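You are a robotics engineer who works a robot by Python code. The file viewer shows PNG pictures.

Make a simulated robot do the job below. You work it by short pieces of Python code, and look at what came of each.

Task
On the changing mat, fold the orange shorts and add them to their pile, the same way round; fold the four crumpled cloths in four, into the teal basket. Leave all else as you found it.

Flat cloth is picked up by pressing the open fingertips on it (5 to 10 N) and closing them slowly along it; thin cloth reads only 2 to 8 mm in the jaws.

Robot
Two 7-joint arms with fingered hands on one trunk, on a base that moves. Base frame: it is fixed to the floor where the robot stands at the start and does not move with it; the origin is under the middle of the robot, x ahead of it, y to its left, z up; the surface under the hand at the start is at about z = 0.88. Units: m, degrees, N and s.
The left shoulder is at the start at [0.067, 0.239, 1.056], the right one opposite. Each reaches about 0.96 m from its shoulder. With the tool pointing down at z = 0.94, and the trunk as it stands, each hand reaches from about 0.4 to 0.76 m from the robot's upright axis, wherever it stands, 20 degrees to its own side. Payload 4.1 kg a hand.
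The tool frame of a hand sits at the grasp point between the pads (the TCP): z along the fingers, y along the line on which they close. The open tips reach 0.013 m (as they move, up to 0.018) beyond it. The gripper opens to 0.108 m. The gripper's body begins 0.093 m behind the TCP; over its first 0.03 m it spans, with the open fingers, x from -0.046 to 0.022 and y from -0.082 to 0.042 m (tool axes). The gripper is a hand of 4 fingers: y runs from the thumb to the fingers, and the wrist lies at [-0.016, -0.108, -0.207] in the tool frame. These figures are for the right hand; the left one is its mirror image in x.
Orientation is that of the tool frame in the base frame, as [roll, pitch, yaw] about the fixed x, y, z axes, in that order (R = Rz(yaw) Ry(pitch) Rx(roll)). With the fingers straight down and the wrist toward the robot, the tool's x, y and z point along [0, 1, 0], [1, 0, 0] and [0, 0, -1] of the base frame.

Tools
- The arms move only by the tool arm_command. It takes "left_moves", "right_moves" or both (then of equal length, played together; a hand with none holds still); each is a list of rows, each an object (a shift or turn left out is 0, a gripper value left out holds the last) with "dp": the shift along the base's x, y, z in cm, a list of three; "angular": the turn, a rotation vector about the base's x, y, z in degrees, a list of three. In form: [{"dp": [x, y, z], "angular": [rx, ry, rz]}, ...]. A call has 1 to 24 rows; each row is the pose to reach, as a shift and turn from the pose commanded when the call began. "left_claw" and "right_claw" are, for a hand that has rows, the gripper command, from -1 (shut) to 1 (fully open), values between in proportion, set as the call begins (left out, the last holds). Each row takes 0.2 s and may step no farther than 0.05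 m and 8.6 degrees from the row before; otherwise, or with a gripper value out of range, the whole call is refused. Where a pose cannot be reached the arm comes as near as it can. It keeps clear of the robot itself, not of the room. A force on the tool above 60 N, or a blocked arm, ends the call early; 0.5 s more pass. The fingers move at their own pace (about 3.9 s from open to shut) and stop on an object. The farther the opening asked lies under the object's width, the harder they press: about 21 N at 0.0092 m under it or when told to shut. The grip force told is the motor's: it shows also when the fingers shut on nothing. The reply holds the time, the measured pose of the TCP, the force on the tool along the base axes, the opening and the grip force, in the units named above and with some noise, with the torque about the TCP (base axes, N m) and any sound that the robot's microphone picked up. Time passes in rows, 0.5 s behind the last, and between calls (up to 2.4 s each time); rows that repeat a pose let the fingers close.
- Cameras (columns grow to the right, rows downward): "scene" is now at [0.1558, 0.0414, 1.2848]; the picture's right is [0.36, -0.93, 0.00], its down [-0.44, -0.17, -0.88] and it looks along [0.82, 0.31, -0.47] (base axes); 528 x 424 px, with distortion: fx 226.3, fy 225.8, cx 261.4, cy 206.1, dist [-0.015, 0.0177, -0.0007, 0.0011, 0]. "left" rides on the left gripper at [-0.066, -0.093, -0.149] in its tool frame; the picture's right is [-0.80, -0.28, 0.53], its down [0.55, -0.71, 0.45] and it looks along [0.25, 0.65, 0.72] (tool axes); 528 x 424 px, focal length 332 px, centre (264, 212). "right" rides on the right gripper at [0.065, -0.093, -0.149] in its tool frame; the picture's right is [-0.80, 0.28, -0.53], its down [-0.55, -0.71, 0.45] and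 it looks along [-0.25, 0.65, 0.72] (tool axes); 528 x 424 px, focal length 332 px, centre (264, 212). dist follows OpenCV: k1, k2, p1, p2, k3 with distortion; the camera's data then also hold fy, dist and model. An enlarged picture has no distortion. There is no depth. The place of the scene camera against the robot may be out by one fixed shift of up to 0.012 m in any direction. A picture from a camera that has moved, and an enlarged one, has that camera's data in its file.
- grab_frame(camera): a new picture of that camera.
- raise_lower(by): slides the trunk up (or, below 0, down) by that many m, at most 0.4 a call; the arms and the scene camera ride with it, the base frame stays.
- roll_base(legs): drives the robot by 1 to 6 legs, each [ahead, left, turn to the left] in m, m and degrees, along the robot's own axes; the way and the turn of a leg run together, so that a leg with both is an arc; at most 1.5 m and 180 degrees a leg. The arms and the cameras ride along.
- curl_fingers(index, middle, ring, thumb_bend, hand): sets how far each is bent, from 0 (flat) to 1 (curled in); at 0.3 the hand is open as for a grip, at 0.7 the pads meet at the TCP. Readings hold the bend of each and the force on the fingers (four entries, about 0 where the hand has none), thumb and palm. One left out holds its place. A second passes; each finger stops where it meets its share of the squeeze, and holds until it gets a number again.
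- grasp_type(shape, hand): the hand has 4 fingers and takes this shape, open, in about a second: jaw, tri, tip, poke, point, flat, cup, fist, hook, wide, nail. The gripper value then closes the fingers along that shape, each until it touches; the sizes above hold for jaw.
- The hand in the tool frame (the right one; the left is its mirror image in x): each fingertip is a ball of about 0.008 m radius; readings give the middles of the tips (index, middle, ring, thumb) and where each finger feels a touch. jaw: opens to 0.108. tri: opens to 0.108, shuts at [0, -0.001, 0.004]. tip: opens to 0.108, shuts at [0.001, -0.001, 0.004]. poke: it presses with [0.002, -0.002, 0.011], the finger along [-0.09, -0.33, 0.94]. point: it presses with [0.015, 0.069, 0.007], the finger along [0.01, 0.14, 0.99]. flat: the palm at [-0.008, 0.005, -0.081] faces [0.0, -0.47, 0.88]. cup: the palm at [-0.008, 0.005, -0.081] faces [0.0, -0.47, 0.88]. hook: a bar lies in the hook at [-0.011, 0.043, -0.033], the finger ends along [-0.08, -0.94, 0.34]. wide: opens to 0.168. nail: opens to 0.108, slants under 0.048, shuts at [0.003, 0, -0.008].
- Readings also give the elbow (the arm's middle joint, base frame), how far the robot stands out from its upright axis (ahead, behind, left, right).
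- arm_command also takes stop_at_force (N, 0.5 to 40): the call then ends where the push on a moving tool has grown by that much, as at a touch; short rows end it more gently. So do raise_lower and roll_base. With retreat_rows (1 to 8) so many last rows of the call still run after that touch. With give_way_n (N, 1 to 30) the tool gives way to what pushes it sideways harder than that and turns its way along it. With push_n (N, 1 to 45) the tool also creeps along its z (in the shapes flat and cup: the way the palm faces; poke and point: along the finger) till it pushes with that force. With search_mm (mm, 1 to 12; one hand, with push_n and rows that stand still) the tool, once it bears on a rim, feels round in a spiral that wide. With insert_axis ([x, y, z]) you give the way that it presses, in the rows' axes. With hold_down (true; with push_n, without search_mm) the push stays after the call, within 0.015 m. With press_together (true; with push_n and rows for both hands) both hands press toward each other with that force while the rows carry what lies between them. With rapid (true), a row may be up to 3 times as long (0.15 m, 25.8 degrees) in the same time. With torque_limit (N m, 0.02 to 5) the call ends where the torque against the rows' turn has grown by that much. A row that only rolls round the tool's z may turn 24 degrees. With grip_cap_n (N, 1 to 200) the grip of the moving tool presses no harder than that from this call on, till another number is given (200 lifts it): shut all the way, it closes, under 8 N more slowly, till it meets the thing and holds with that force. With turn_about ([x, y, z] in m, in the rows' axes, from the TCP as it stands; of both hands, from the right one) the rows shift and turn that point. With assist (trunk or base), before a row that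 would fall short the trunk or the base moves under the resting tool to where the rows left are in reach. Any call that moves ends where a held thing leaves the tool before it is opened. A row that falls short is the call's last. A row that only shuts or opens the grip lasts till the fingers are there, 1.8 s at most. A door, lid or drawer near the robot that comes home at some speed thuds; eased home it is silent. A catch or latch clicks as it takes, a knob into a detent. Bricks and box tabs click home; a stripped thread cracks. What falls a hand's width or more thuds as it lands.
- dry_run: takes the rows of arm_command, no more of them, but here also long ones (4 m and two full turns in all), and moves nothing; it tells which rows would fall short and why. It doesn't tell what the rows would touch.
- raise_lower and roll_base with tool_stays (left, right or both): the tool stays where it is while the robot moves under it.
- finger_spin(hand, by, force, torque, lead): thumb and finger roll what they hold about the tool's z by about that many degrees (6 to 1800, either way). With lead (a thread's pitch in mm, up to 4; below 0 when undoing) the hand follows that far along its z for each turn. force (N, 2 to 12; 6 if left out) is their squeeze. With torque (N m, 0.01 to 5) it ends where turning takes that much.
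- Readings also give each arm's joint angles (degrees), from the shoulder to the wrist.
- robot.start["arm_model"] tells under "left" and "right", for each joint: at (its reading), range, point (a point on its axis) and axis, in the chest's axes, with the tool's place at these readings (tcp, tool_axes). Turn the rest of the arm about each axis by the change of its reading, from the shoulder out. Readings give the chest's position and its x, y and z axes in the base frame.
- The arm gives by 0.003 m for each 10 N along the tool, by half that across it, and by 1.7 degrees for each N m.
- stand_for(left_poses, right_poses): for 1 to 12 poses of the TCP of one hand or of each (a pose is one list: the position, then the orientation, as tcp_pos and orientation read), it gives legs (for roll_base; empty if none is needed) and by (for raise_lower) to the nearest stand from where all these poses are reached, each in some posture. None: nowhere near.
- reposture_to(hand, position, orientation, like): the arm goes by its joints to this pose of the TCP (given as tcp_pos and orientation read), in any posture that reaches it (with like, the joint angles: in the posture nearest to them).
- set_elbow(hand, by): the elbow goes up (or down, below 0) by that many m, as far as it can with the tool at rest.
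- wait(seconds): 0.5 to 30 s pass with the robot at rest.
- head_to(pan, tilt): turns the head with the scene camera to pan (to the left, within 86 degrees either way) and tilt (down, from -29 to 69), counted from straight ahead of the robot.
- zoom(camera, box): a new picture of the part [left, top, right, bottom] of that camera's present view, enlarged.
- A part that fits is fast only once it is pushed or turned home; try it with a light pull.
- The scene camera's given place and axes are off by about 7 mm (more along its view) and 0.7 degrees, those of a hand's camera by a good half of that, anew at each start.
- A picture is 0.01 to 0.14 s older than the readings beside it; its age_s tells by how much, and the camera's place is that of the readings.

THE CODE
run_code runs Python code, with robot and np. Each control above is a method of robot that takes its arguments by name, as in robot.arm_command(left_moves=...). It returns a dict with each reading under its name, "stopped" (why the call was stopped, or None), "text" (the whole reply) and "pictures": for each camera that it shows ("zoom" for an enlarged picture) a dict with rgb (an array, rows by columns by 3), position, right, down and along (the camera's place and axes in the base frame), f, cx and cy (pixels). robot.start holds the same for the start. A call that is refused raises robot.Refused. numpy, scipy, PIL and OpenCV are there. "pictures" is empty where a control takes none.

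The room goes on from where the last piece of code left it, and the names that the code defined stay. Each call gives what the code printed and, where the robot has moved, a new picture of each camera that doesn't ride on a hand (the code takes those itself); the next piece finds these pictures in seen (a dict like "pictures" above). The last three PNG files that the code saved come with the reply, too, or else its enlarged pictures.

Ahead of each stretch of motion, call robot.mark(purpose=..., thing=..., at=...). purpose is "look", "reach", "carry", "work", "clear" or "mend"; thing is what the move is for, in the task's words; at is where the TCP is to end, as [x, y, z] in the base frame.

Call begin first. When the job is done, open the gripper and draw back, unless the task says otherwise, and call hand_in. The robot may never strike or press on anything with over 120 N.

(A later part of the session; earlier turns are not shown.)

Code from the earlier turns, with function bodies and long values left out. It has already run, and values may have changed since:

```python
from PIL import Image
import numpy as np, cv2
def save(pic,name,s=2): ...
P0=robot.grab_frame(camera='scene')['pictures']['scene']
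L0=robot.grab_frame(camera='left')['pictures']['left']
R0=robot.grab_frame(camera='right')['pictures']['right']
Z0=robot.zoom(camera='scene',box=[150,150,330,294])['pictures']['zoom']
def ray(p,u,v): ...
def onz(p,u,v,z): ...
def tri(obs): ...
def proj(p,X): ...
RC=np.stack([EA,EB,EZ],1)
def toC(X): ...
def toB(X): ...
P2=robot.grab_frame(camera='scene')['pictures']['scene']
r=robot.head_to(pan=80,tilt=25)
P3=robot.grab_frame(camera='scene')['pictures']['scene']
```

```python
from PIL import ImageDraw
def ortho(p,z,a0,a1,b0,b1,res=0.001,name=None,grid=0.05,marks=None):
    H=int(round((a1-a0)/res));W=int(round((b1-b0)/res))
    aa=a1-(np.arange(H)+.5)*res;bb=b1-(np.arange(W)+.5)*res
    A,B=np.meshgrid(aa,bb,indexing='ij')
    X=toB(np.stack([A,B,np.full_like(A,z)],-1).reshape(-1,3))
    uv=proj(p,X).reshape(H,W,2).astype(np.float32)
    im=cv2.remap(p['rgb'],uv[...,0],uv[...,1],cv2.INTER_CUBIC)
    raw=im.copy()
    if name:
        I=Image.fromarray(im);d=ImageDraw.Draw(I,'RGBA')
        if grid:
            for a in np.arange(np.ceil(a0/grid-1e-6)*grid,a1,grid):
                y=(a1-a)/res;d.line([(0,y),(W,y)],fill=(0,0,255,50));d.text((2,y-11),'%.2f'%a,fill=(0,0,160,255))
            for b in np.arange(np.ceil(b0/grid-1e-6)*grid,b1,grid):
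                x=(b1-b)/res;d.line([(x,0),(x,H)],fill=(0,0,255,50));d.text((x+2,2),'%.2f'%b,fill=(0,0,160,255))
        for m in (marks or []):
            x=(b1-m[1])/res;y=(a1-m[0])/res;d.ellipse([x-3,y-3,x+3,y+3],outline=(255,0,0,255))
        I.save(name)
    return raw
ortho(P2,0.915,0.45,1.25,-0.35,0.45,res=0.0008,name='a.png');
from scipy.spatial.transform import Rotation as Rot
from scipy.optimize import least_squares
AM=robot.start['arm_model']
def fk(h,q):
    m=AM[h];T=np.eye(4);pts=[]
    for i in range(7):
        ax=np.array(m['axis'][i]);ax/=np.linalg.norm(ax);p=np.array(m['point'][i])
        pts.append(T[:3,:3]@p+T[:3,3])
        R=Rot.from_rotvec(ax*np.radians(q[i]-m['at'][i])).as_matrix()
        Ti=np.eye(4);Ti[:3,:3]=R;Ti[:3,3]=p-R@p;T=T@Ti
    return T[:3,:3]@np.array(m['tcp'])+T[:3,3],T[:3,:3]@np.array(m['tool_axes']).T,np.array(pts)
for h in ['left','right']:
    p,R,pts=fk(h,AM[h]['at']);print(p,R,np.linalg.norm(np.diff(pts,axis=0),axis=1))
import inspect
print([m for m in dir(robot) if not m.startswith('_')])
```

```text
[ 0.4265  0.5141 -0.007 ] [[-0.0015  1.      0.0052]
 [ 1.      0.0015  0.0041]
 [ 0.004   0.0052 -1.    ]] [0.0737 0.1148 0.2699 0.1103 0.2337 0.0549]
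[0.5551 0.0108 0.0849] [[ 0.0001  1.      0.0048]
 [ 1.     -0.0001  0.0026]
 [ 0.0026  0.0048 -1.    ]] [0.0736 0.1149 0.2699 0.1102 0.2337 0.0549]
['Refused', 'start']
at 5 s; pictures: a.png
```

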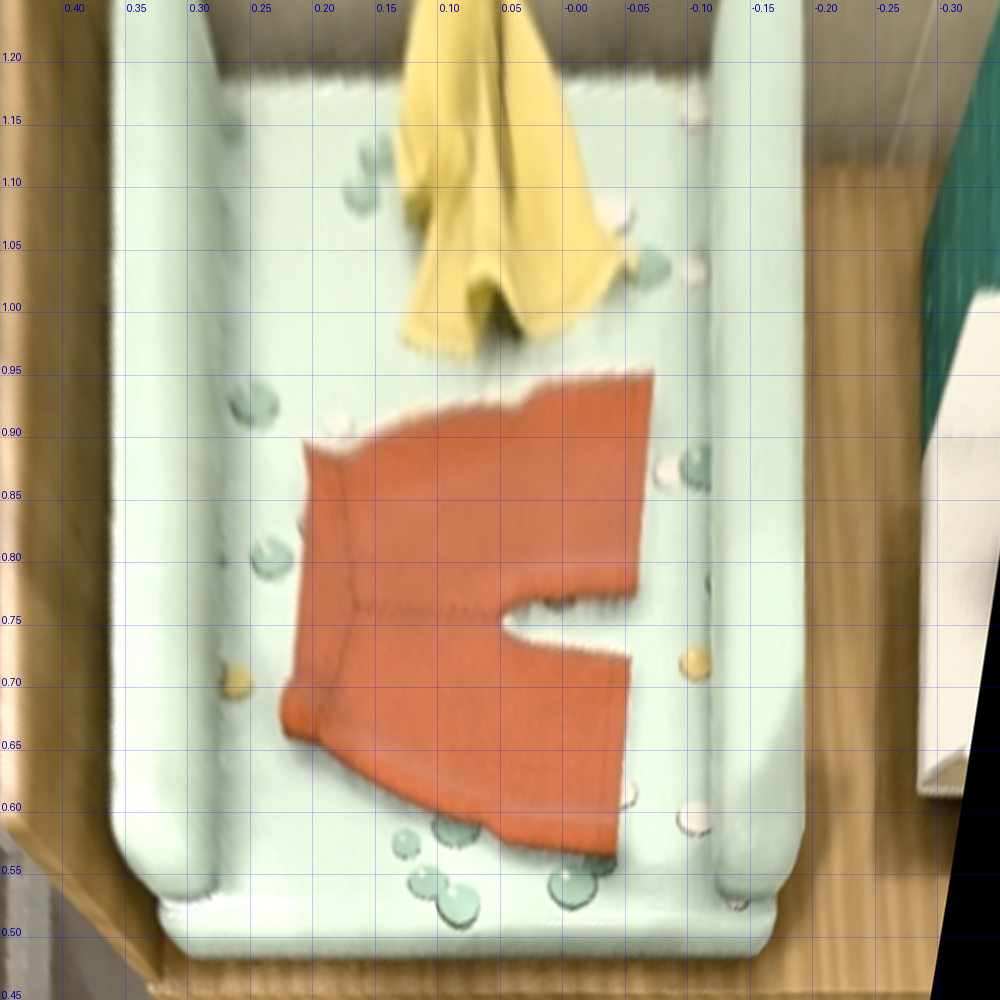

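```python
R_DOWN=np.array([[0,1,0],[1,0,0],[0,0,-1.]])
def Rz(d): return Rot.from_euler('z',d,degrees=True).as_matrix()
def Ry(d): return Rot.from_euler('y',d,degrees=True).as_matrix()
def Rx(d): return Rot.from_euler('x',d,degrees=True).as_matrix()
def ik(h,p,R,q0=None,w=0.0005):
    m=AM[h];rg=np.array(m['range']);lo=rg[:,0]+2;hi=rg[:,1]-2
    q0=np.clip(np.array(m['at'] if q0 is None else q0,float),lo+.1,hi-.1)
    def f(q):
        pp,RR,_=fk(h,q)
        return np.r_[(pp-p)*10,Rot.from_matrix(RR@R.T).as_rotvec()*2,w*np.radians(q-q0)]
    s=least_squares(f,q0,bounds=(lo,hi),max_nfev=60)
    e=f(s.x);return s.x,np.linalg.norm(e[:3])/10,np.degrees(np.linalg.norm(e[3:6])/2)
import time
t0=time.time()
for up in [0.1,0.2,0.3]:
    for yaw in [0,45,90]:
        out=[]
        for x in [0.35,0.45,0.55,0.65,0.75,0.8,0.85]:
            q,ep,er=ik('right',np.array([x,-0.1,0.925-1.056-up]),Rz(yaw)@R_DOWN,[50,30,-40,90,70,-70,40])
            out.append('%.2f:%s'%(x,'ok(%d,%d)'%(q[3],q[5]) if ep<0.002 and er<1 else 'X'))
        print(up,yaw,' '.join(out))
print(time.time()-t0)
```

```text
0.1 0 0.35:X 0.45:X 0.55:ok(135,-93) 0.65:ok(115,-93) 0.75:ok(92,-87) 0.80:ok(79,-80) 0.85:ok(63,-72)
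0.1 45 0.35:X 0.45:X 0.55:ok(131,-82) 0.65:ok(111,-79) 0.75:ok(88,-70) 0.80:ok(72,-68) 0.85:ok(52,-63)
0.1 90 0.35:X 0.45:ok(136,-84) 0.55:ok(117,-72) 0.65:ok(94,-78) 0.75:ok(62,-82) 0.80:ok(20,-85) 0.85:X
0.2 0 0.35:X 0.45:ok(141,-107) 0.55:ok(127,-95) 0.65:ok(109,-85) 0.75:ok(87,-76) 0.80:ok(74,-69) 0.85:ok(57,-61)
0.2 45 0.35:X 0.45:ok(140,-91) 0.55:ok(125,-72) 0.65:ok(106,-66) 0.75:ok(83,-59) 0.80:ok(67,-57) 0.85:ok(43,-53)
0.2 90 0.35:X 0.45:ok(132,-78) 0.55:ok(113,-71) 0.65:ok(90,-69) 0.75:ok(56,-71) 0.80:X 0.85:X
0.3 0 0.35:ok(137,-101) 0.45:ok(129,-93) 0.55:ok(115,-85) 0.65:ok(98,-77) 0.75:ok(76,-66) 0.80:ok(62,-58) 0.85:ok(41,-47)
0.3 45 0.35:ok(141,-70) 0.45:ok(130,-66) 0.55:ok(115,-61) 0.65:ok(97,-56) 0.75:ok(73,-51) 0.80:ok(55,-47) 0.85:X
0.3 90 0.35:ok(138,-62) 0.45:ok(123,-63) 0.55:ok(105,-63) 0.65:ok(81,-66) 0.75:ok(37,-69) 0.80:X 0.85:X
9.198963165283203
at 5 s; pictures: none, as the robot has not moved
```

```python
S=None
def upd(r):
    global S
    S=r;return r
def brief(r=None):
    r=r or S
    o=[]
    if r.get('stopped'): o.append('STOPPED: '+str(r['stopped']))
    for h in ['left','right']:
        R=RC.T@Rot.from_euler('xyz',r[h+'_orientation'],degrees=True).as_matrix()@R_DOWN.T
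        o.append('%s C=%s rpy=%s F=%s w=%.4f g=%.1f ff=%s q=%s'%(h[0].upper(),toC(r[h+'_tcp_pos']),Rot.from_matrix(R).as_euler('xyz',degrees=True).round(1),toC(r[h+'_ft_force']).round(1),r[h+'_width'],r[h+'_finger_force'],r[h+'_finger forces'],np.round(r[h+'_joint angles']).astype(int)))
    x,y,hd=r['robot x, y, heading']
    o.append('base C=%s hd=%.1f chest z=%.3f out=%s t=%.1f'%(toC([x,y,0])[:2],hd-20.7,r['chest position'][2],r['stands out'],r['t']))
    print('\n'.join(o))
def drive(a,b,hd=0,**kw):
    x,y,h0=S['robot x, y, heading'];T=toB([a,b,0]);d=np.array([T[0]-x,T[1]-y,0])
    dh=hd+20.7-h0
    dl=Rz(-h0)@d
    return dl,dh
upd(r)
robot.mark(purpose='reach',thing='orange shorts on the changing mat',at=list(toB([0.68,0.09,1.42])))
upd(robot.raise_lower(by=0.28))
dl,dh=drive(0.12,0.08,0)
# the way and the turn run together: give the way along the mean heading
dm=Rz(-dh/2)@dl
print(dl,dm,dh)
upd(robot.roll_base(legs=[[float(dm[0]),float(dm[1]),float(dh)]]))
brief()
upd(robot.head_to(pan=-35,tilt=35))
P4=robot.grab_frame(camera='scene')['pictures']['scene']
save(P4,'a.png')
```

```text
[0.0823 0.1182 0.    ] [0.1023 0.1014 0.    ] 20.9
L C=[0.5498 0.6004 1.3237] rpy=[-0.1  0.1  0.3] F=[0.1 0.1 0.4] w=0.1076 g=0.1 ff=[0.1, 0.0, 0.1, 0.0, 0.0, 0.0] q=[ -7  83  47 128  89 -95  32]
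R C=[0.6809 0.098  1.4169] rpy=[-0.1  0.1  0.2] F=[-2.8  0.1 -0.7] w=0.1079 g=0.1 ff=[0.0, 0.1, 0.0, 0.0, 0.0, 0.1] q=[ 108   43  -60  115   83 -102   93]
base C=[0.123  0.0806] hd=0.1 chest z=1.335 out=[0.64, 0.29, 0.7, 0.39] t=10.8
at 13 s; pictures: scene, a.png
```

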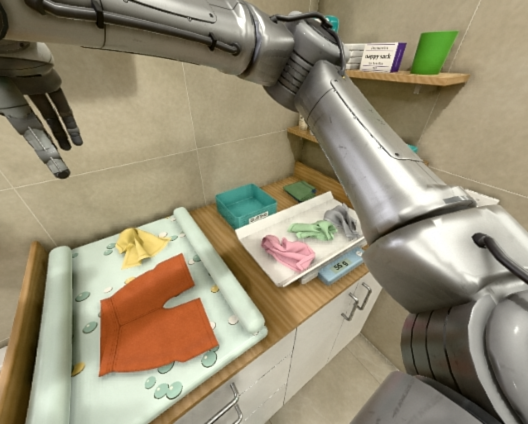

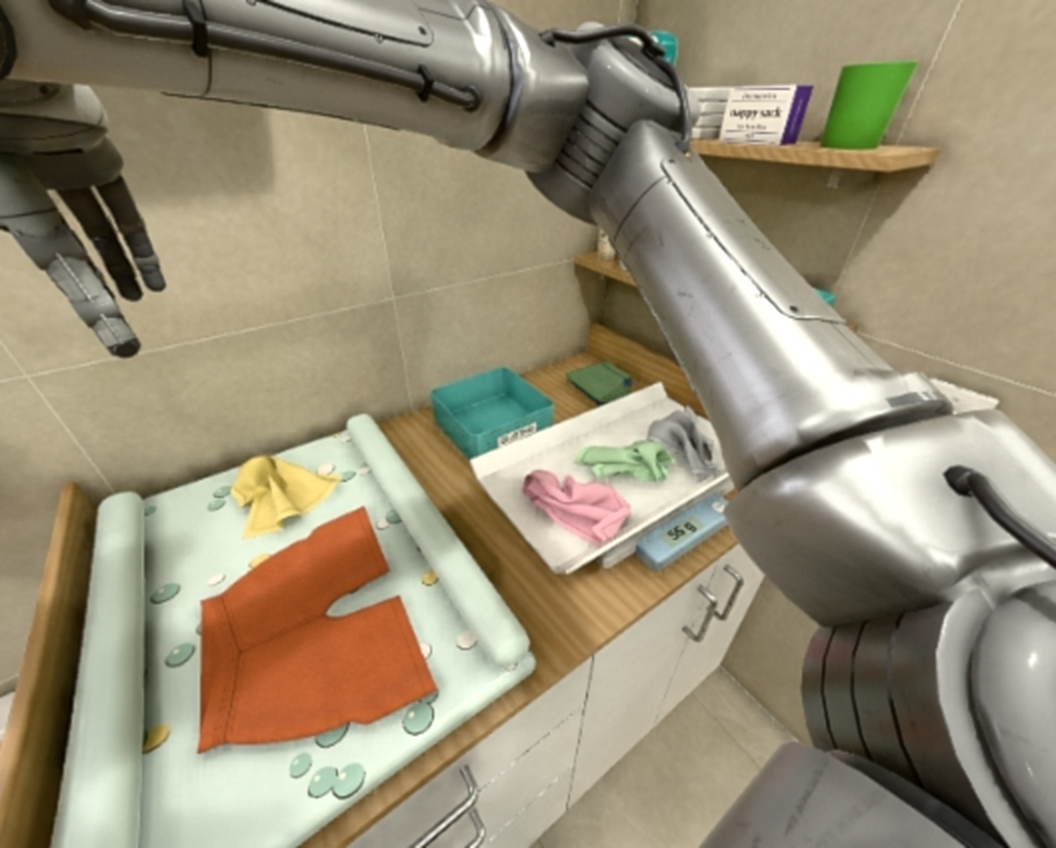

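```python
Z4=robot.zoom(camera='scene',box=[272,168,328,213])['pictures']['zoom']
save(Z4,'a.png')
ortho(Z4,0.905,0.85,1.2,-0.97,-0.62,res=0.0004,name='b.png')
Z5=robot.zoom(camera='scene',box=[200,160,380,304])['pictures']['zoom']
save(Z5,'c.png')
```

```text
at 13 s; pictures: a.png, b.png, c.png
```

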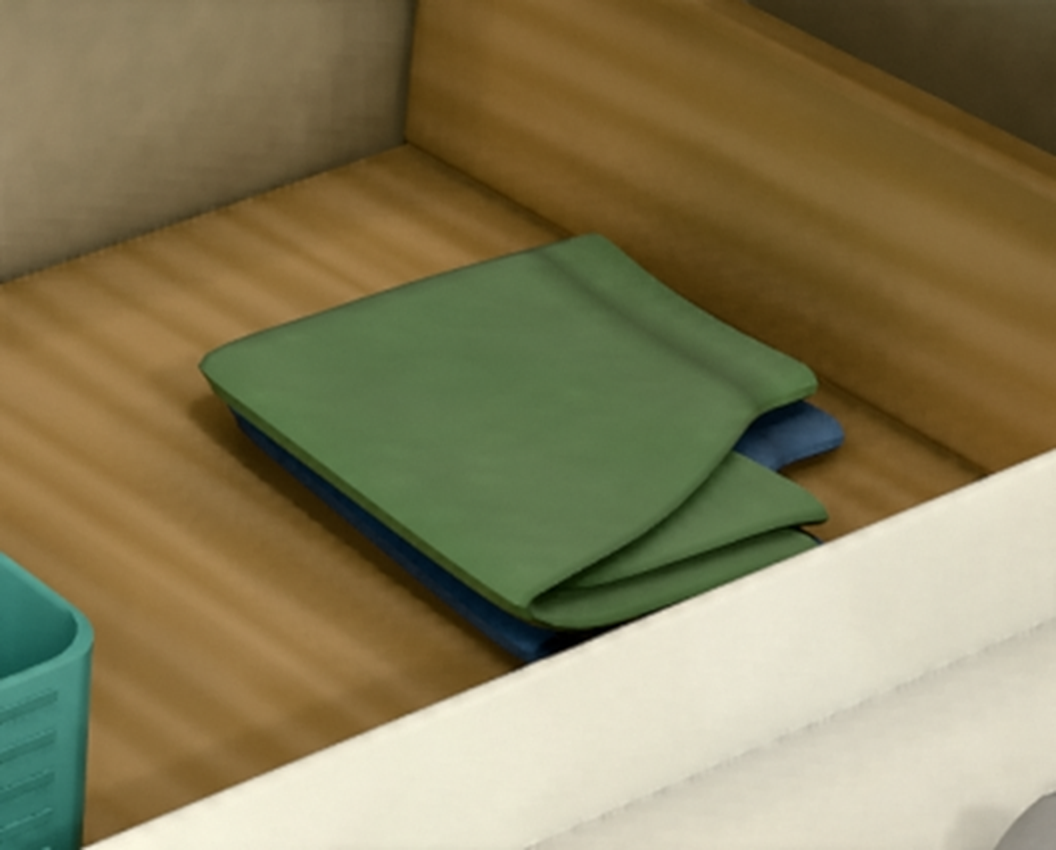

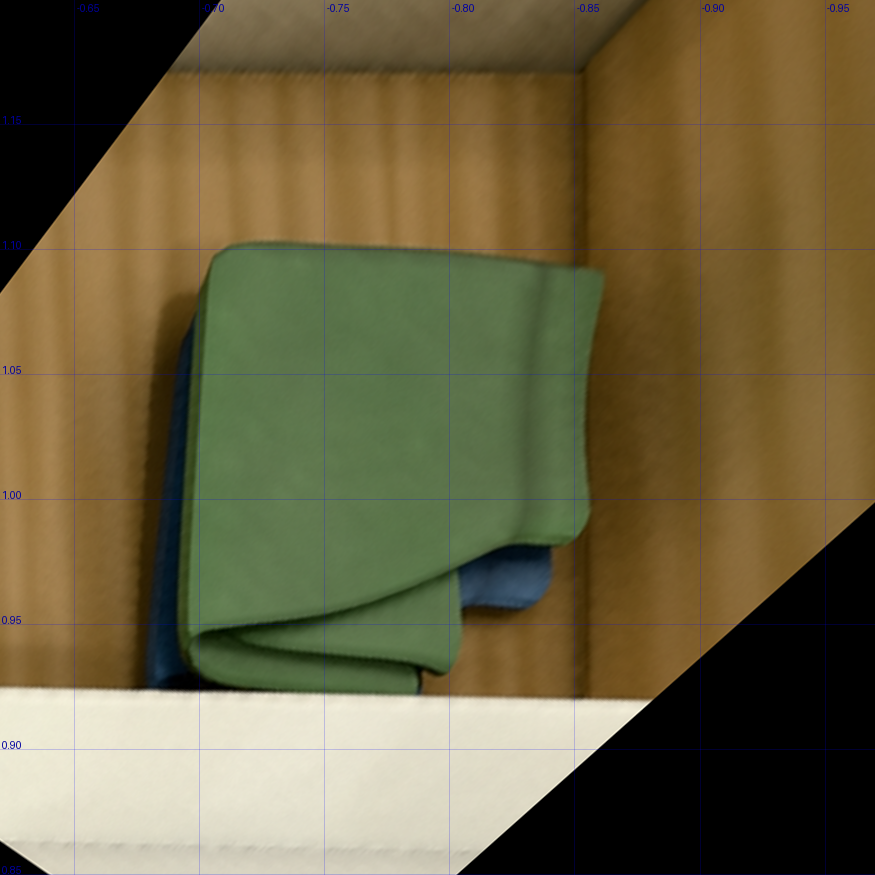

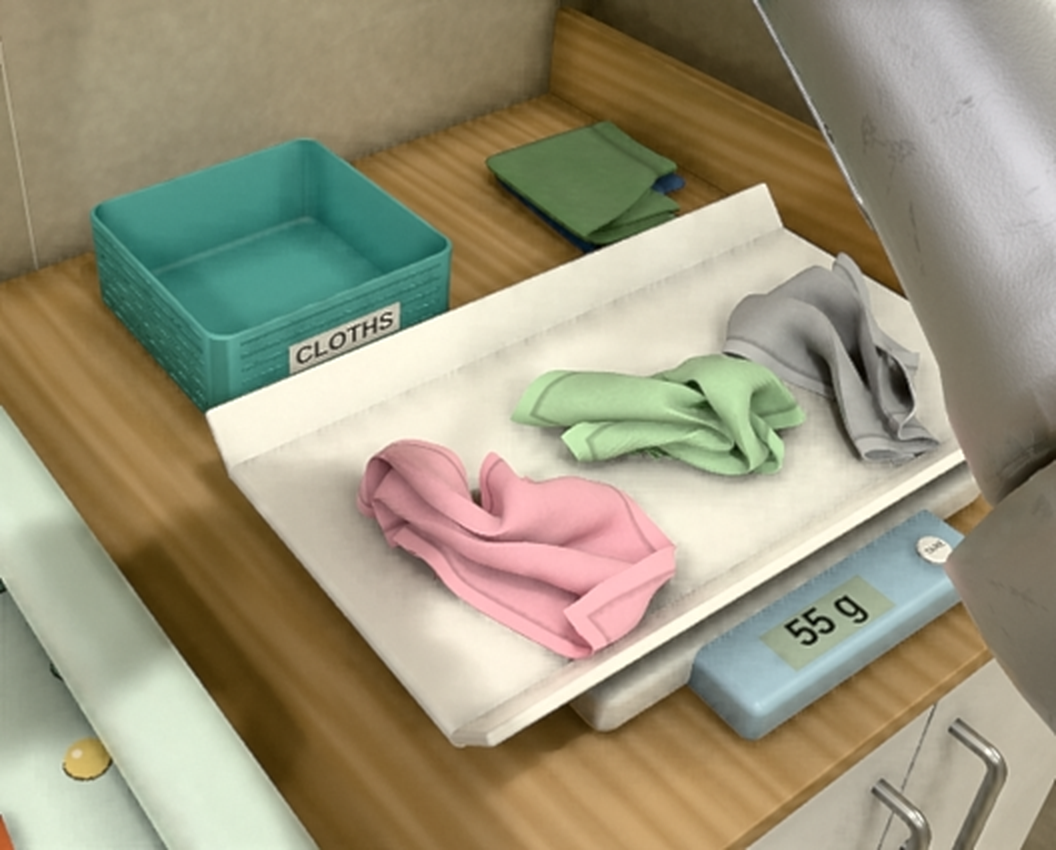

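```python
robot.mark(purpose='look',thing='orange shorts on the changing mat',at=list(S['right_tcp_pos']))
upd(robot.head_to(pan=0,tilt=52))
def cam(c='scene'): return robot.grab_frame(camera=c)['pictures'][c]
def zoomat(Xc,half=0.2,c='scene',p=None):
    p=p or cam(c);X=toB(Xc);uv=proj(p,X)[0];d=np.linalg.norm(X-p['position'])
    w=max(half/d*p['f'],44);h=w*424/528
    w=min(w,264);h=min(h,212)
    u=np.clip(uv[0],w,528-w);v=np.clip(uv[1],h,424-h)
    return robot.zoom(camera=c,box=[float(u-w),float(v-h),float(u+w),float(v+h)])['pictures']['zoom']
P5=cam();R5=cam('right')
Z6=zoomat([0.78,0.08,0.915],0.33)
save(Z6,'a.png');save(R5,'b.png')
ortho(Z6,0.915,0.5,1.2,-0.2,0.36,res=0.0007,name='c.png');
print(toC(P5['position']))
```

```text
[0.261  0.0838 1.5228]
at 15 s; pictures: scene, a.png, b.png, c.png
```

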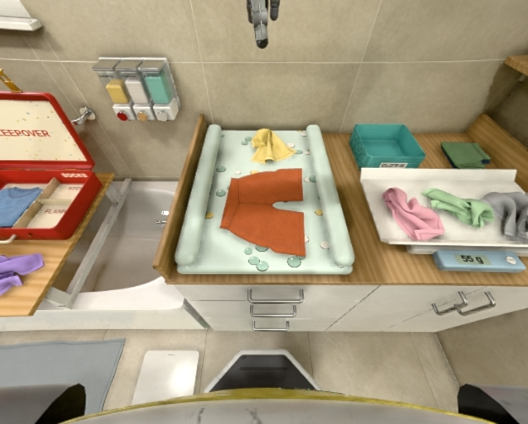

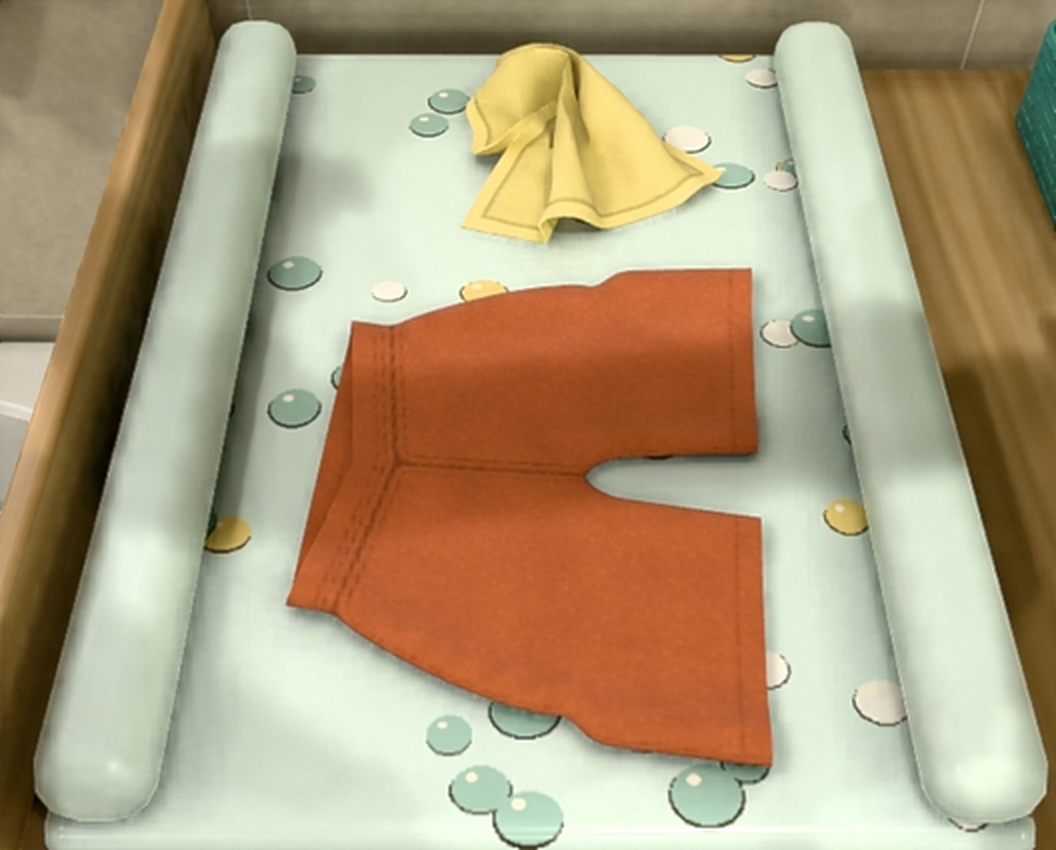

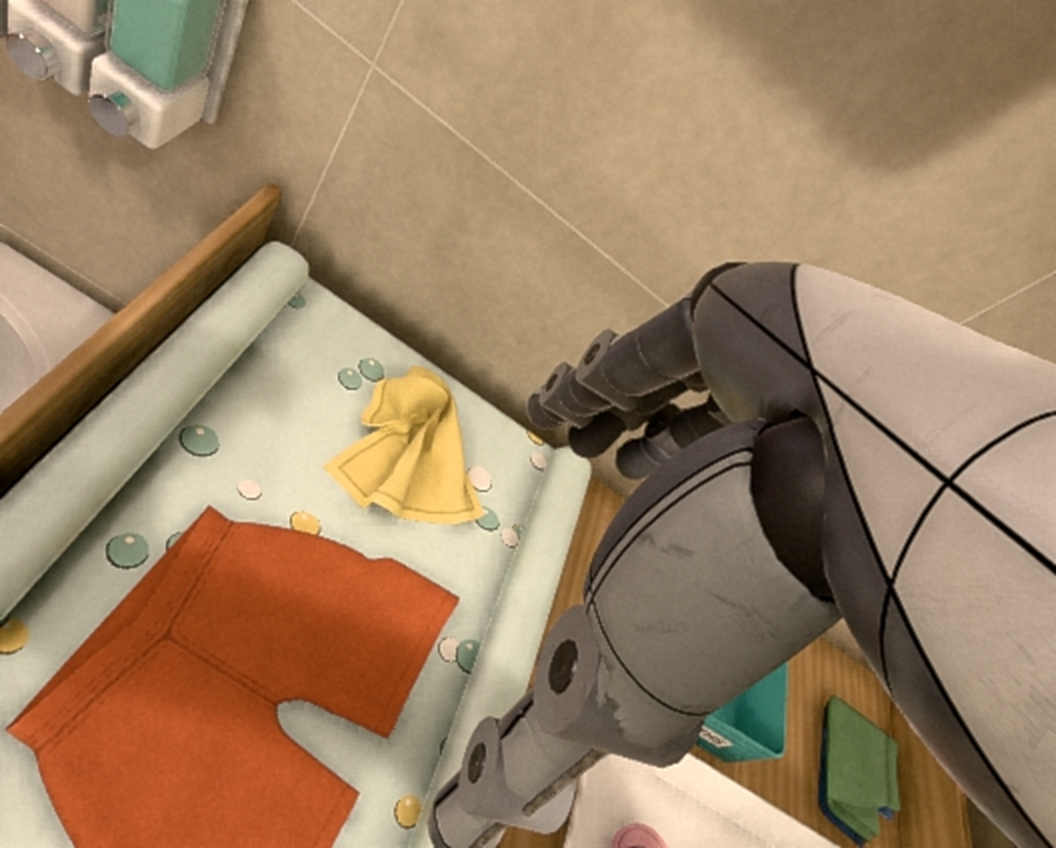

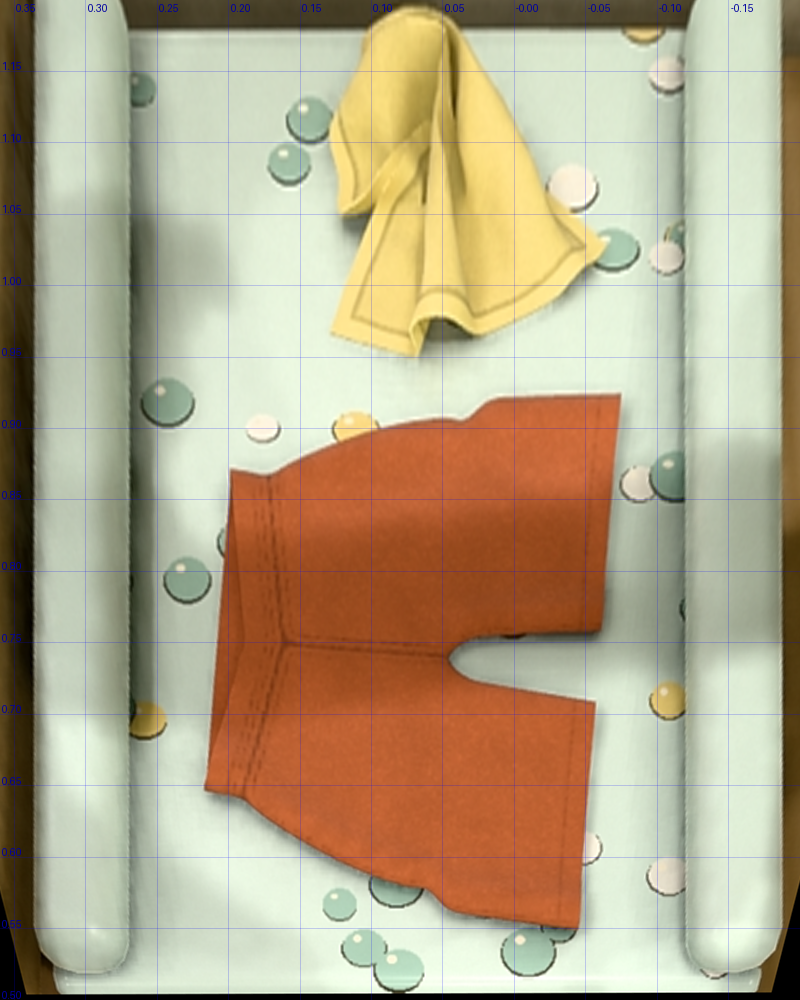

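```python
DOTS=np.array([[0.918,0.243],[0.794,0.229],[1.115,0.143],[1.084,0.158],[0.90,0.176],[0.567,0.122],[0.536,0.105],[0.52,0.081],[0.533,-0.01],[0.587,-0.108],[0.71,-0.108],[1.02,-0.106],[0.862,-0.086],[1.068,-0.04],[0.696,0.258]])
def match_dots(p,ref=None,z=0.915,hw=0.022,sr=0.022,thr=0.75):
    ref=ref or Z6;out={}
    for i,(a,b) in enumerate(DOTS):
        uv=proj(p,toB([a,b,z]))[0]
        if not(12<uv[0]<516 and 12<uv[1]<412) or (toB([a,b,z])-p['position'])@p['along']<0: continue
        T=ortho(ref,z,a-hw,a+hw,b-hw,b+hw,0.0005);I=ortho(p,z,a-hw-sr,a+hw+sr,b-hw-sr,b+hw+sr,0.0005)
        M=cv2.matchTemplate(cv2.GaussianBlur(I,(0,0),2).astype(np.float32),cv2.GaussianBlur(T,(0,0),3).astype(np.float32),cv2.TM_CCOEFF_NORMED)
        _,mx,_,loc=cv2.minMaxLoc(M)
        if mx>thr:
            da=sr-loc[1]*0.0005;db=sr-loc[0]*0.0005
            out[i]=(proj(p,toB([a+da,b+db,z]))[0],round(da,4),round(db,4),round(mx,2))
    return out
views=[('scene',P0),('scene',P2),('scene',P4),('scene',P3),('scene',Z0),('scene',Z6),('right',R0),('right',R5),('left',L0)]
OBS=[]
for c,p in views:
    m=match_dots(p);print(c,{k:v[1:] for k,v in m.items()})
    OBS+= [(c,p,i,v[0]) for i,v in m.items()]
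print('base front',toC(onz(P5,265,350,0.0)),toC(onz(P5,265,350,0.2)))
```

```text
scene {0: (0.004, 0.001, 0.92), 1: (0.0065, 0.004, 0.91), 3: (0.0045, 0.002, 0.81), 5: (0.004, 0.0025, 0.92), 6: (0.0035, 0.0025, 0.92), 7: (-0.016, -0.022, 0.8), 8: (0.003, 0.0015, 0.94), 9: (0.004, 0.001, 0.92), 10: (0.005, 0.002, 0.91), 11: (0.007, 0.0025, 0.9), 12: (0.009, 0.0015, 0.86), 13: (0.006, 0.002, 0.79), 14: (0.0, 0.008, 0.85)}
scene {0: (0.008, 0.0025, 0.93), 1: (0.01, 0.0045, 0.91), 2: (0.011, 0.0045, 0.79), 3: (0.009, 0.0025, 0.86), 5: (0.008, 0.0025, 0.95), 6: (0.0075, 0.0025, 0.96), 7: (-0.006, -0.022, 0.78), 8: (0.007, 0.0015, 0.93), 9: (0.009, 0.0005, 0.95), 10: (0.009, 0.001, 0.94), 11: (0.0115, 0.0015, 0.96), 12: (0.012, 0.0015, 0.87), 13: (0.011, 0.0005, 0.82), 14: (0.004, 0.0085, 0.84)}
scene {0: (-0.001, 0.003, 0.99), 1: (-0.002, 0.003, 0.97), 2: (-0.0005, 0.0035, 0.91), 3: (-0.0015, 0.003, 0.92), 4: (-0.001, 0.0025, 0.9), 5: (-0.0025, 0.003, 0.98), 6: (-0.002, 0.003, 0.98), 7: (-0.0085, -0.022, 0.87), 8: (-0.002, 0.003, 0.96), 9: (-0.002, 0.004, 0.91), 10: (-0.0025, 0.0045, 0.95), 11: (-0.0015, 0.0035, 0.9), 12: (-0.0015, 0.0035, 0.94), 13: (-0.0015, 0.003, 0.93), 14: (-0.0015, 0.003, 0.99)}
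scene {0: (0.013, 0.002, 0.94), 1: (0.0125, 0.003, 0.92), 5: (0.0105, 0.0015, 0.96), 6: (0.01, 0.0015, 0.95), 7: (-0.0135, -0.0025, 0.78), 14: (0.0075, 0.0045, 0.87)}
scene {0: (0.0035, 0.001, 0.96), 1: (0.0035, 0.0015, 0.95), 2: (0.0035, 0.0015, 0.88), 3: (0.0035, 0.001, 0.96), 5: (0.0035, 0.001, 0.9), 6: (0.003, 0.0015, 0.92), 7: (-0.018, -0.022, 0.85), 8: (0.0025, 0.0005, 0.92), 9: (0.003, 0.0005, 0.96), 10: (0.003, 0.0005, 0.92), 11: (0.0035, 0.0005, 0.96), 12: (0.004, 0.0005, 0.92), 13: (0.004, 0.0, 0.94), 14: (0.001, 0.006, 0.82)}
scene {0: (0.0, 0.0, 1.0), 1: (0.0, 0.0, 0.98), 2: (0.0, 0.0, 0.99), 3: (0.0, 0.0, 0.99), 4: (0.0, 0.0, 0.98), 5: (0.0, 0.0, 0.99), 6: (0.0, 0.0, 0.98), 7: (0.0, 0.0, 1.0), 8: (0.0, 0.0, 0.99), 9: (0.0, 0.0, 0.99), 10: (0.0, 0.0, 0.99), 11: (0.0, 0.0, 0.99), 12: (0.0, 0.0, 0.99), 13: (0.0, 0.0, 0.99), 14: (0.0, 0.0, 1.0)}
right {9: (-0.005, 0.013, 0.79), 10: (-0.007, 0.0135, 0.84), 11: (-0.011, 0.013, 0.77), 12: (-0.009, 0.0105, 0.9)}
right {0: (-0.009, 0.01, 0.99), 1: (-0.008, 0.01, 0.96), 2: (-0.0115, 0.011, 0.91), 3: (-0.011, 0.0115, 0.97), 4: (-0.009, 0.0105, 0.93), 10: (-0.008, 0.016, 0.9), 11: (-0.0125, 0.015, 0.92), 12: (-0.01, 0.015, 0.97), 13: (-0.013, 0.0145, 0.97)}
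left {0: (-0.0025, 0.008, 0.84), 1: (-0.002, 0.009, 0.89), 2: (-0.0025, 0.01, 0.88), 3: (-0.0025, 0.011, 0.97), 4: (-0.0025, 0.0105, 0.91)}
base front [0.4021 0.0612 0.    ] [0.3836 0.0642 0.2   ]
at 15 s; pictures: none, as the robot has not moved
```

```python
CAL={c:np.zeros(6) for c in ['scene','left','right']}
def corr(p,c,e=None):
    e=CAL[c] if e is None else e
    M=np.stack([p['right'],p['down'],p['along']],1)
    q=dict(p);M2=M@Rot.from_rotvec(e[3:]).as_matrix()
    q['position']=np.array(p['position'])+M@e[:3];q['right'],q['down'],q['along']=M2.T
    return q
OBS=[o for o in OBS if o[2] not in (7,14)]
EXTRA=[]  # (cam, raw pic, known base point, uv)
def bundle(zfix=None):
    n=len(DOTS)
    def f(x):
        E={c:x[6*i:6*i+6] for i,c in enumerate(['scene','left','right'])};z=x[18];D=x[19:].reshape(n,2)
        r=[]
        for c,p,i,uv in OBS:
            q=corr(p,c,E[c]);X=toB([*D[i],z]);d=np.linalg.norm(X-q['position'])
            r+=list((proj(q,X)[0]-uv)/p['f']*d/0.001)
        for c,p,X,uv,sg in EXTRA:
            q=corr(p,c,E[c]);d=np.linalg.norm(X-q['position'])
            r+=list((proj(q,X)[0]-uv)/p['f']*d/sg)
        for c,s in [('scene',1),('left',.55),('right',.55)]:
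            r+=list(E[c][:3]/(0.006*s))+list(E[c][3:]/np.radians(0.5*s))
        r+=list((D-DOTS).ravel()/0.05)
        if zfix: r.append((z-zfix)/0.0005)
        return np.array(r)
    s=least_squares(f,np.r_[np.zeros(18),0.915,DOTS.ravel()],loss='soft_l1',x_scale=0.01)
    for i,c in enumerate(['scene','left','right']): CAL[c]=s.x[6*i:6*i+6];print(c,CAL[c][:3],np.degrees(CAL[c][3:]))
    print('z',s.x[18],'rms',np.sqrt(np.mean(s.fun**2)));return s.x[19:].reshape(n,2)
D=bundle();print(D-DOTS)
cZ6=corr(Z6,'scene');cR5=corr(R5,'right');cZ0=corr(Z0,'scene');cL0=corr(L0,'left');cR0=corr(R0,'right')
def triC(obs):
    X,e=tri([(p,u/2,v/2) for p,u,v in obs]);return toC(X),np.round(e,4)
print('hem far outer',triC([(cZ6,751,268),(cR5,459,597),(cZ0,747,266),(cR0,216,119)]))
print('hem far inner',triC([(cZ6,757,452),(cR5,389,737),(cZ0,741,406),(cR0,133,277)]))
print('hem near inner',triC([(cZ6,760,518),(cR5,358,793),(cZ0,737,457),(cR0,96,343)]))
print('hem near outer',triC([(cZ6,772,765),(cZ0,727,681)]))
print('waist far',triC([(cZ6,352,321),(cR5,210,506),(cZ0,300,304),(cL0,527,234)]))
print('waist near',triC([(cZ6,287,604),(cR5,7,728),(cL0,757,390)]))
print('waist mid',triC([(cZ6,398,463),(cR5,171,637),(cZ0,322,412),(cL0,683,245)]))
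print('crotch',triC([(cZ6,586,477),(cR5,278,708),(cZ0,536,426),(cL0,817,98)]))
print('yellow c1',triC([(cZ6,461,228),(cR5,324,469),(cZ0,442,246),(cL0,517,141)]))
print('yellow c2',triC([(cZ6,724,171),(cR5,483,517),(cZ0,727,211),(cR0,238,36)]))
```

```text
scene [-0.0032  0.0023  0.0007] [ 0.2748 -0.1468  0.0118]
left [ 0.     -0.0046 -0.002 ] [ 0.1574 -0.0113 -0.0385]
right [ 0.0081 -0.0049 -0.004 ] [ 0.0918  0.2422 -0.2364]
z 0.9202794865300498 rms 0.590953711034238
[[-0.0024  0.0045]
 [-0.002   0.0049]
 [-0.0022  0.0062]
 [-0.0023  0.006 ]
 [-0.0019  0.0051]
 [-0.0012  0.0048]
 [-0.0009  0.005 ]
 [ 0.      0.    ]
 [-0.0012  0.0058]
 [-0.0013  0.0071]
 [-0.002   0.0077]
 [-0.0025  0.0078]
 [-0.002   0.007 ]
 [-0.0025  0.0067]
 [ 0.      0.    ]]
hem far outer (array([ 0.9103, -0.0662,  0.9298]), array([0.0003, 0.0004, 0.0007, 0.0004]))
hem far inner (array([ 0.7546, -0.0549,  0.9227]), array([0.0012, 0.0014, 0.0002, 0.0005]))
hem near inner (array([ 0.7022, -0.0499,  0.9246]), array([0.0003, 0.0005, 0.0005, 0.0005]))
hem near outer (array([ 0.5463, -0.0384,  0.9249]), array([0.0002, 0.0002]))
waist far (array([0.86  , 0.2014, 0.9277]), array([0.0003, 0.0013, 0.0009, 0.0013]))
waist near (array([0.6421, 0.219 , 0.925 ]), array([0.0002, 0.0011, 0.0013]))
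waist mid (array([0.7456, 0.1631, 0.9217]), array([0.0012, 0.0029, 0.0017, 0.0022]))
crotch (array([0.7366, 0.0512, 0.9207]), array([0.001 , 0.0027, 0.0004, 0.0033]))
yellow c1 (array([0.9624, 0.1326, 0.9199]), array([0.0008, 0.0026, 0.0005, 0.0015]))
yellow c2 (array([ 1.0209, -0.059 ,  0.9227]), array([0.0013, 0.0018, 0.0014, 0.0019]))
at 15 s; pictures: none, as the robot has not moved
```

```python
from scipy.interpolate import PchipInterpolator, CubicSpline
from scipy.spatial.transform import Slerp, RotationSpline
def ori(yaw=0,lean=0,roll=0):
    # counter axes; lean>0: fingers point ahead (wrist back); roll about the closing axis, >0: fingers point to the left
    return Rz(yaw)@Ry(-lean)@Rx(roll)@R_DOWN
def pose(h,r=None):
    r=r or S
    return toC(r[h+'_tcp_pos']),RC.T@Rot.from_euler('xyz',r[h+'_orientation'],degrees=True).as_matrix()
def claw(w): return float(np.clip(w/0.108*2-1,-1,1))
def build(paths,v=0.2,w=35,n=None,ease=True,start=None):
    # paths: {hand:[(pos,R),...]} with the same number of waypoints
    P={};
    for h,wp in paths.items():
        p0,R0_=(start or {}).get(h) or pose(h);ps=[p0];Rs=[R0_]
        for p,R in wp:
            ps.append(ps[-1] if p is None else np.array(p,float));Rs.append(Rs[-1] if R is None else R)
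        P[h]=(np.array(ps),Rot.from_matrix(np.array(Rs)))
    m=len(next(iter(P.values()))[0])
    dt=np.zeros(m-1)+1e-3
    for ps,Rs in P.values():
        dt=np.maximum(dt,np.linalg.norm(np.diff(ps,axis=0),axis=1)/v)
        dt=np.maximum(dt,np.degrees((Rs[1:]*Rs[:-1].inv()).magnitude())/w)
    T=np.r_[0,np.cumsum(dt)]
    N=n or max(1,int(np.ceil(T[-1]/0.2))+(1 if ease else 0))
    while True:
        wt=np.ones(N)
        if ease and N>=4: wt[0]=0.55;wt[-1]=0.45
        s=np.clip(np.cumsum(wt)/wt.sum()*T[-1],0,T[-1])
        out={};ok=True
        for h,(ps,Rs) in P.items():
            pp=PchipInterpolator(T,ps)(s) if m>2 else ps[0]+np.outer(s/T[-1],ps[1]-ps[0])
            RR=Slerp(T,Rs)(s)
            al=np.vstack([ps[:1],pp]);ar=Rot.concatenate([Rs[:1],RR])
            if np.linalg.norm(np.diff(al,axis=0),axis=1).max()>0.049 or np.degrees((ar[1:]*ar[:-1].inv()).magnitude()).max()>8.4: ok=False
            out[h]=(al,ar)
        if ok: return out,N
        N+=1
def rows_of(al,ar,i0,i1):
    return [{'dp':[float(x) for x in toB(al[i]-al[i0])*100],'angular':[float(x) for x in toB((ar[i]*ar[i0].inv()).as_rotvec(degrees=True))]} for i in range(i0+1,i1+1)]
def go(left=None,right=None,lw=None,rw=None,v=0.2,w=35,n=None,hold=0,dry=False,ease=True,quiet=False,**kw):
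    paths={h:p for h,p in [('left',left),('right',right)] if p is not None}
    out,N=build(paths,v,w,n,ease)
    if hold:
        out={h:(np.vstack([al]+[al[-1:]]*hold),Rot.concatenate([ar]+[ar[-1:]]*hold)) for h,(al,ar) in out.items()};N+=hold
    if dry:
        idx=np.unique(np.round(np.linspace(0,N,min(N,24)+1)).astype(int))
        a={h+'_moves':rows_of(al[idx],ar[idx],0,len(idx)-1) for h,(al,ar) in out.items()}
        r=robot.dry_run(**a);print(N,'rows:',r['text'][:900]);return r
    k=int(np.ceil(N/24));cuts=np.round(np.linspace(0,N,k+1)).astype(int)
    for i0,i1 in zip(cuts[:-1],cuts[1:]):
        a={h+'_moves':rows_of(al,ar,i0,i1) for h,(al,ar) in out.items()}
        if lw is not None and i0==0: a['left_claw']=claw(lw)
        if rw is not None and i0==0: a['right_claw']=claw(rw)
        r=upd(robot.arm_command(**a,**kw))
        if r.get('stopped'): break
    if not quiet: brief()
    return r
def mark(purpose,thing,atC): robot.mark(purpose=purpose,thing=thing,at=[float(x) for x in toB(atC)])
ZM=0.919
Rg=ori(-4.5)
gl=np.array([0.857-0.027,0.183,0.955]);gr=np.array([0.909-0.027,-0.045,0.955])
Lp=[([0.76,0.27,1.12],ori(-3)),(gl,Rg)];Rp=[([0.84,-0.035,1.14],ori(-3)),(gr,Rg)]
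go(Lp,Rp,dry=True)
```

```text
18 rows: every row is in reach
left fingertips at the last pose, as now bent (base frame): [[0.772, 0.472, 0.952], [0.767, 0.49, 0.952], [0.762, 0.507, 0.956], [0.65, 0.453, 0.954]]
right fingertips at the last pose, as now bent (base frame): [[0.896, 0.294, 0.952], [0.902, 0.276, 0.952], [0.907, 0.259, 0.956], [0.783, 0.244, 0.954]]
at 15 s; pictures: scene
```

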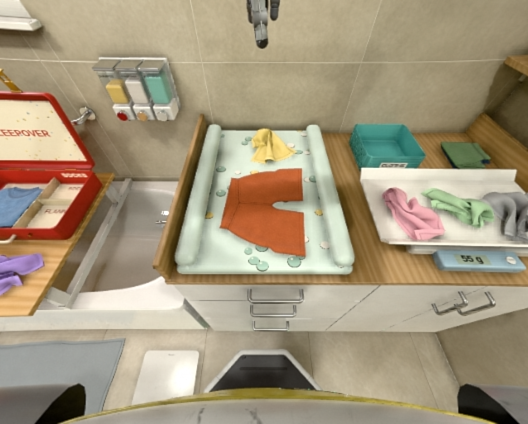

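```python
mark('reach','orange shorts, far edge',gr)
go(Lp,Rp,lw=0.04,rw=0.04)
print(S['left_fingertips'],S['right_fingertips'],S['left_bend'],S['right_bend'],S['left_elbow'],S['right_elbow'])
def look(Xc=(0.76,0.08,0.93),half=0.27,hands=True):
    global ZS,HL,HR
    ZS=corr(zoomat(Xc,half),'scene');save(ZS,'a.png')
    HL=corr(cam('left'),'left');HR=corr(cam('right'),'right')
    if hands: save(HL,'b.png');save(HR,'c.png')
look()
def tips(h):
    p,R=pose(h);return p+np.array(S[h+'_fingertips'])@R.T
for h,H in [('left',HL),('right',HR)]:
    print(h,tips(h),proj(H,toB(tips(h)))*2,proj(ZS,toB(tips(h)))*2)
```

```text
L C=[0.8287 0.1825 0.9563] rpy=[-0.1  0.2 -4.6] F=[-0.6  1.3 -0.7] w=0.0390 g=0.1 ff=[0.0, 0.0, 0.1, 0.0, 0.0, 0.1] q=[ 49  34 -60  96  26 -72  64]
R C=[ 0.8807 -0.0463  0.9559] rpy=[-0.1 -0.1 -4.5] F=[-1.7 -0.1  0.8] w=0.0398 g=0.0 ff=[0.0, 0.0, 0.1, 0.1, 0.0, 0.0] q=[ 67  39 -84  87  36 -61  85]
base C=[0.1229 0.0805] hd=0.1 chest z=1.334 out=[0.83, 0.29, 0.46, 0.46] t=19.7
[[-0.0086, 0.0266, 0.0044], [0.0106, 0.0284, 0.0035], [0.0268, 0.0275, 0.0], [0.0012, -0.0272, 0.0029]] [[0.0097, 0.027, 0.0035], [-0.0098, 0.0272, 0.0045], [-0.0259, 0.0275, 0.0001], [-0.002, -0.0284, 0.0032]] [0.55, 0.55, 0.55, 0.56] [0.55, 0.55, 0.55, 0.55] [0.3, 0.612, 1.143] [0.62, -0.092, 1.245]
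left [[0.8545 0.1717 0.9518]
 [0.8578 0.1907 0.9527]
 [0.8583 0.207  0.9562]
 [0.8017 0.1858 0.9535]] [[535.8682 490.4401]
 [483.8975 516.8346]
 [438.1371 541.4839]
 [562.6038 669.8122]] [[368.2861 267.3291]
 [333.4556 261.8227]
 [302.7812 256.5427]
 [333.8985 336.3605]]
right [[ 0.9084 -0.0387  0.9524]
 [ 0.907  -0.0582  0.9515]
 [ 0.9061 -0.0743  0.9559]
 [ 0.8522 -0.0461  0.9527]] [[491.8196 487.7381]
 [539.8934 520.8668]
 [587.3955 541.4119]
 [460.4737 674.2495]] [[749.7421 199.7349]
 [784.4625 202.667 ]
 [814.506  197.8065]
 [772.6675 269.5218]]
at 20 s; pictures: scene, a.png, b.png, c.png
```

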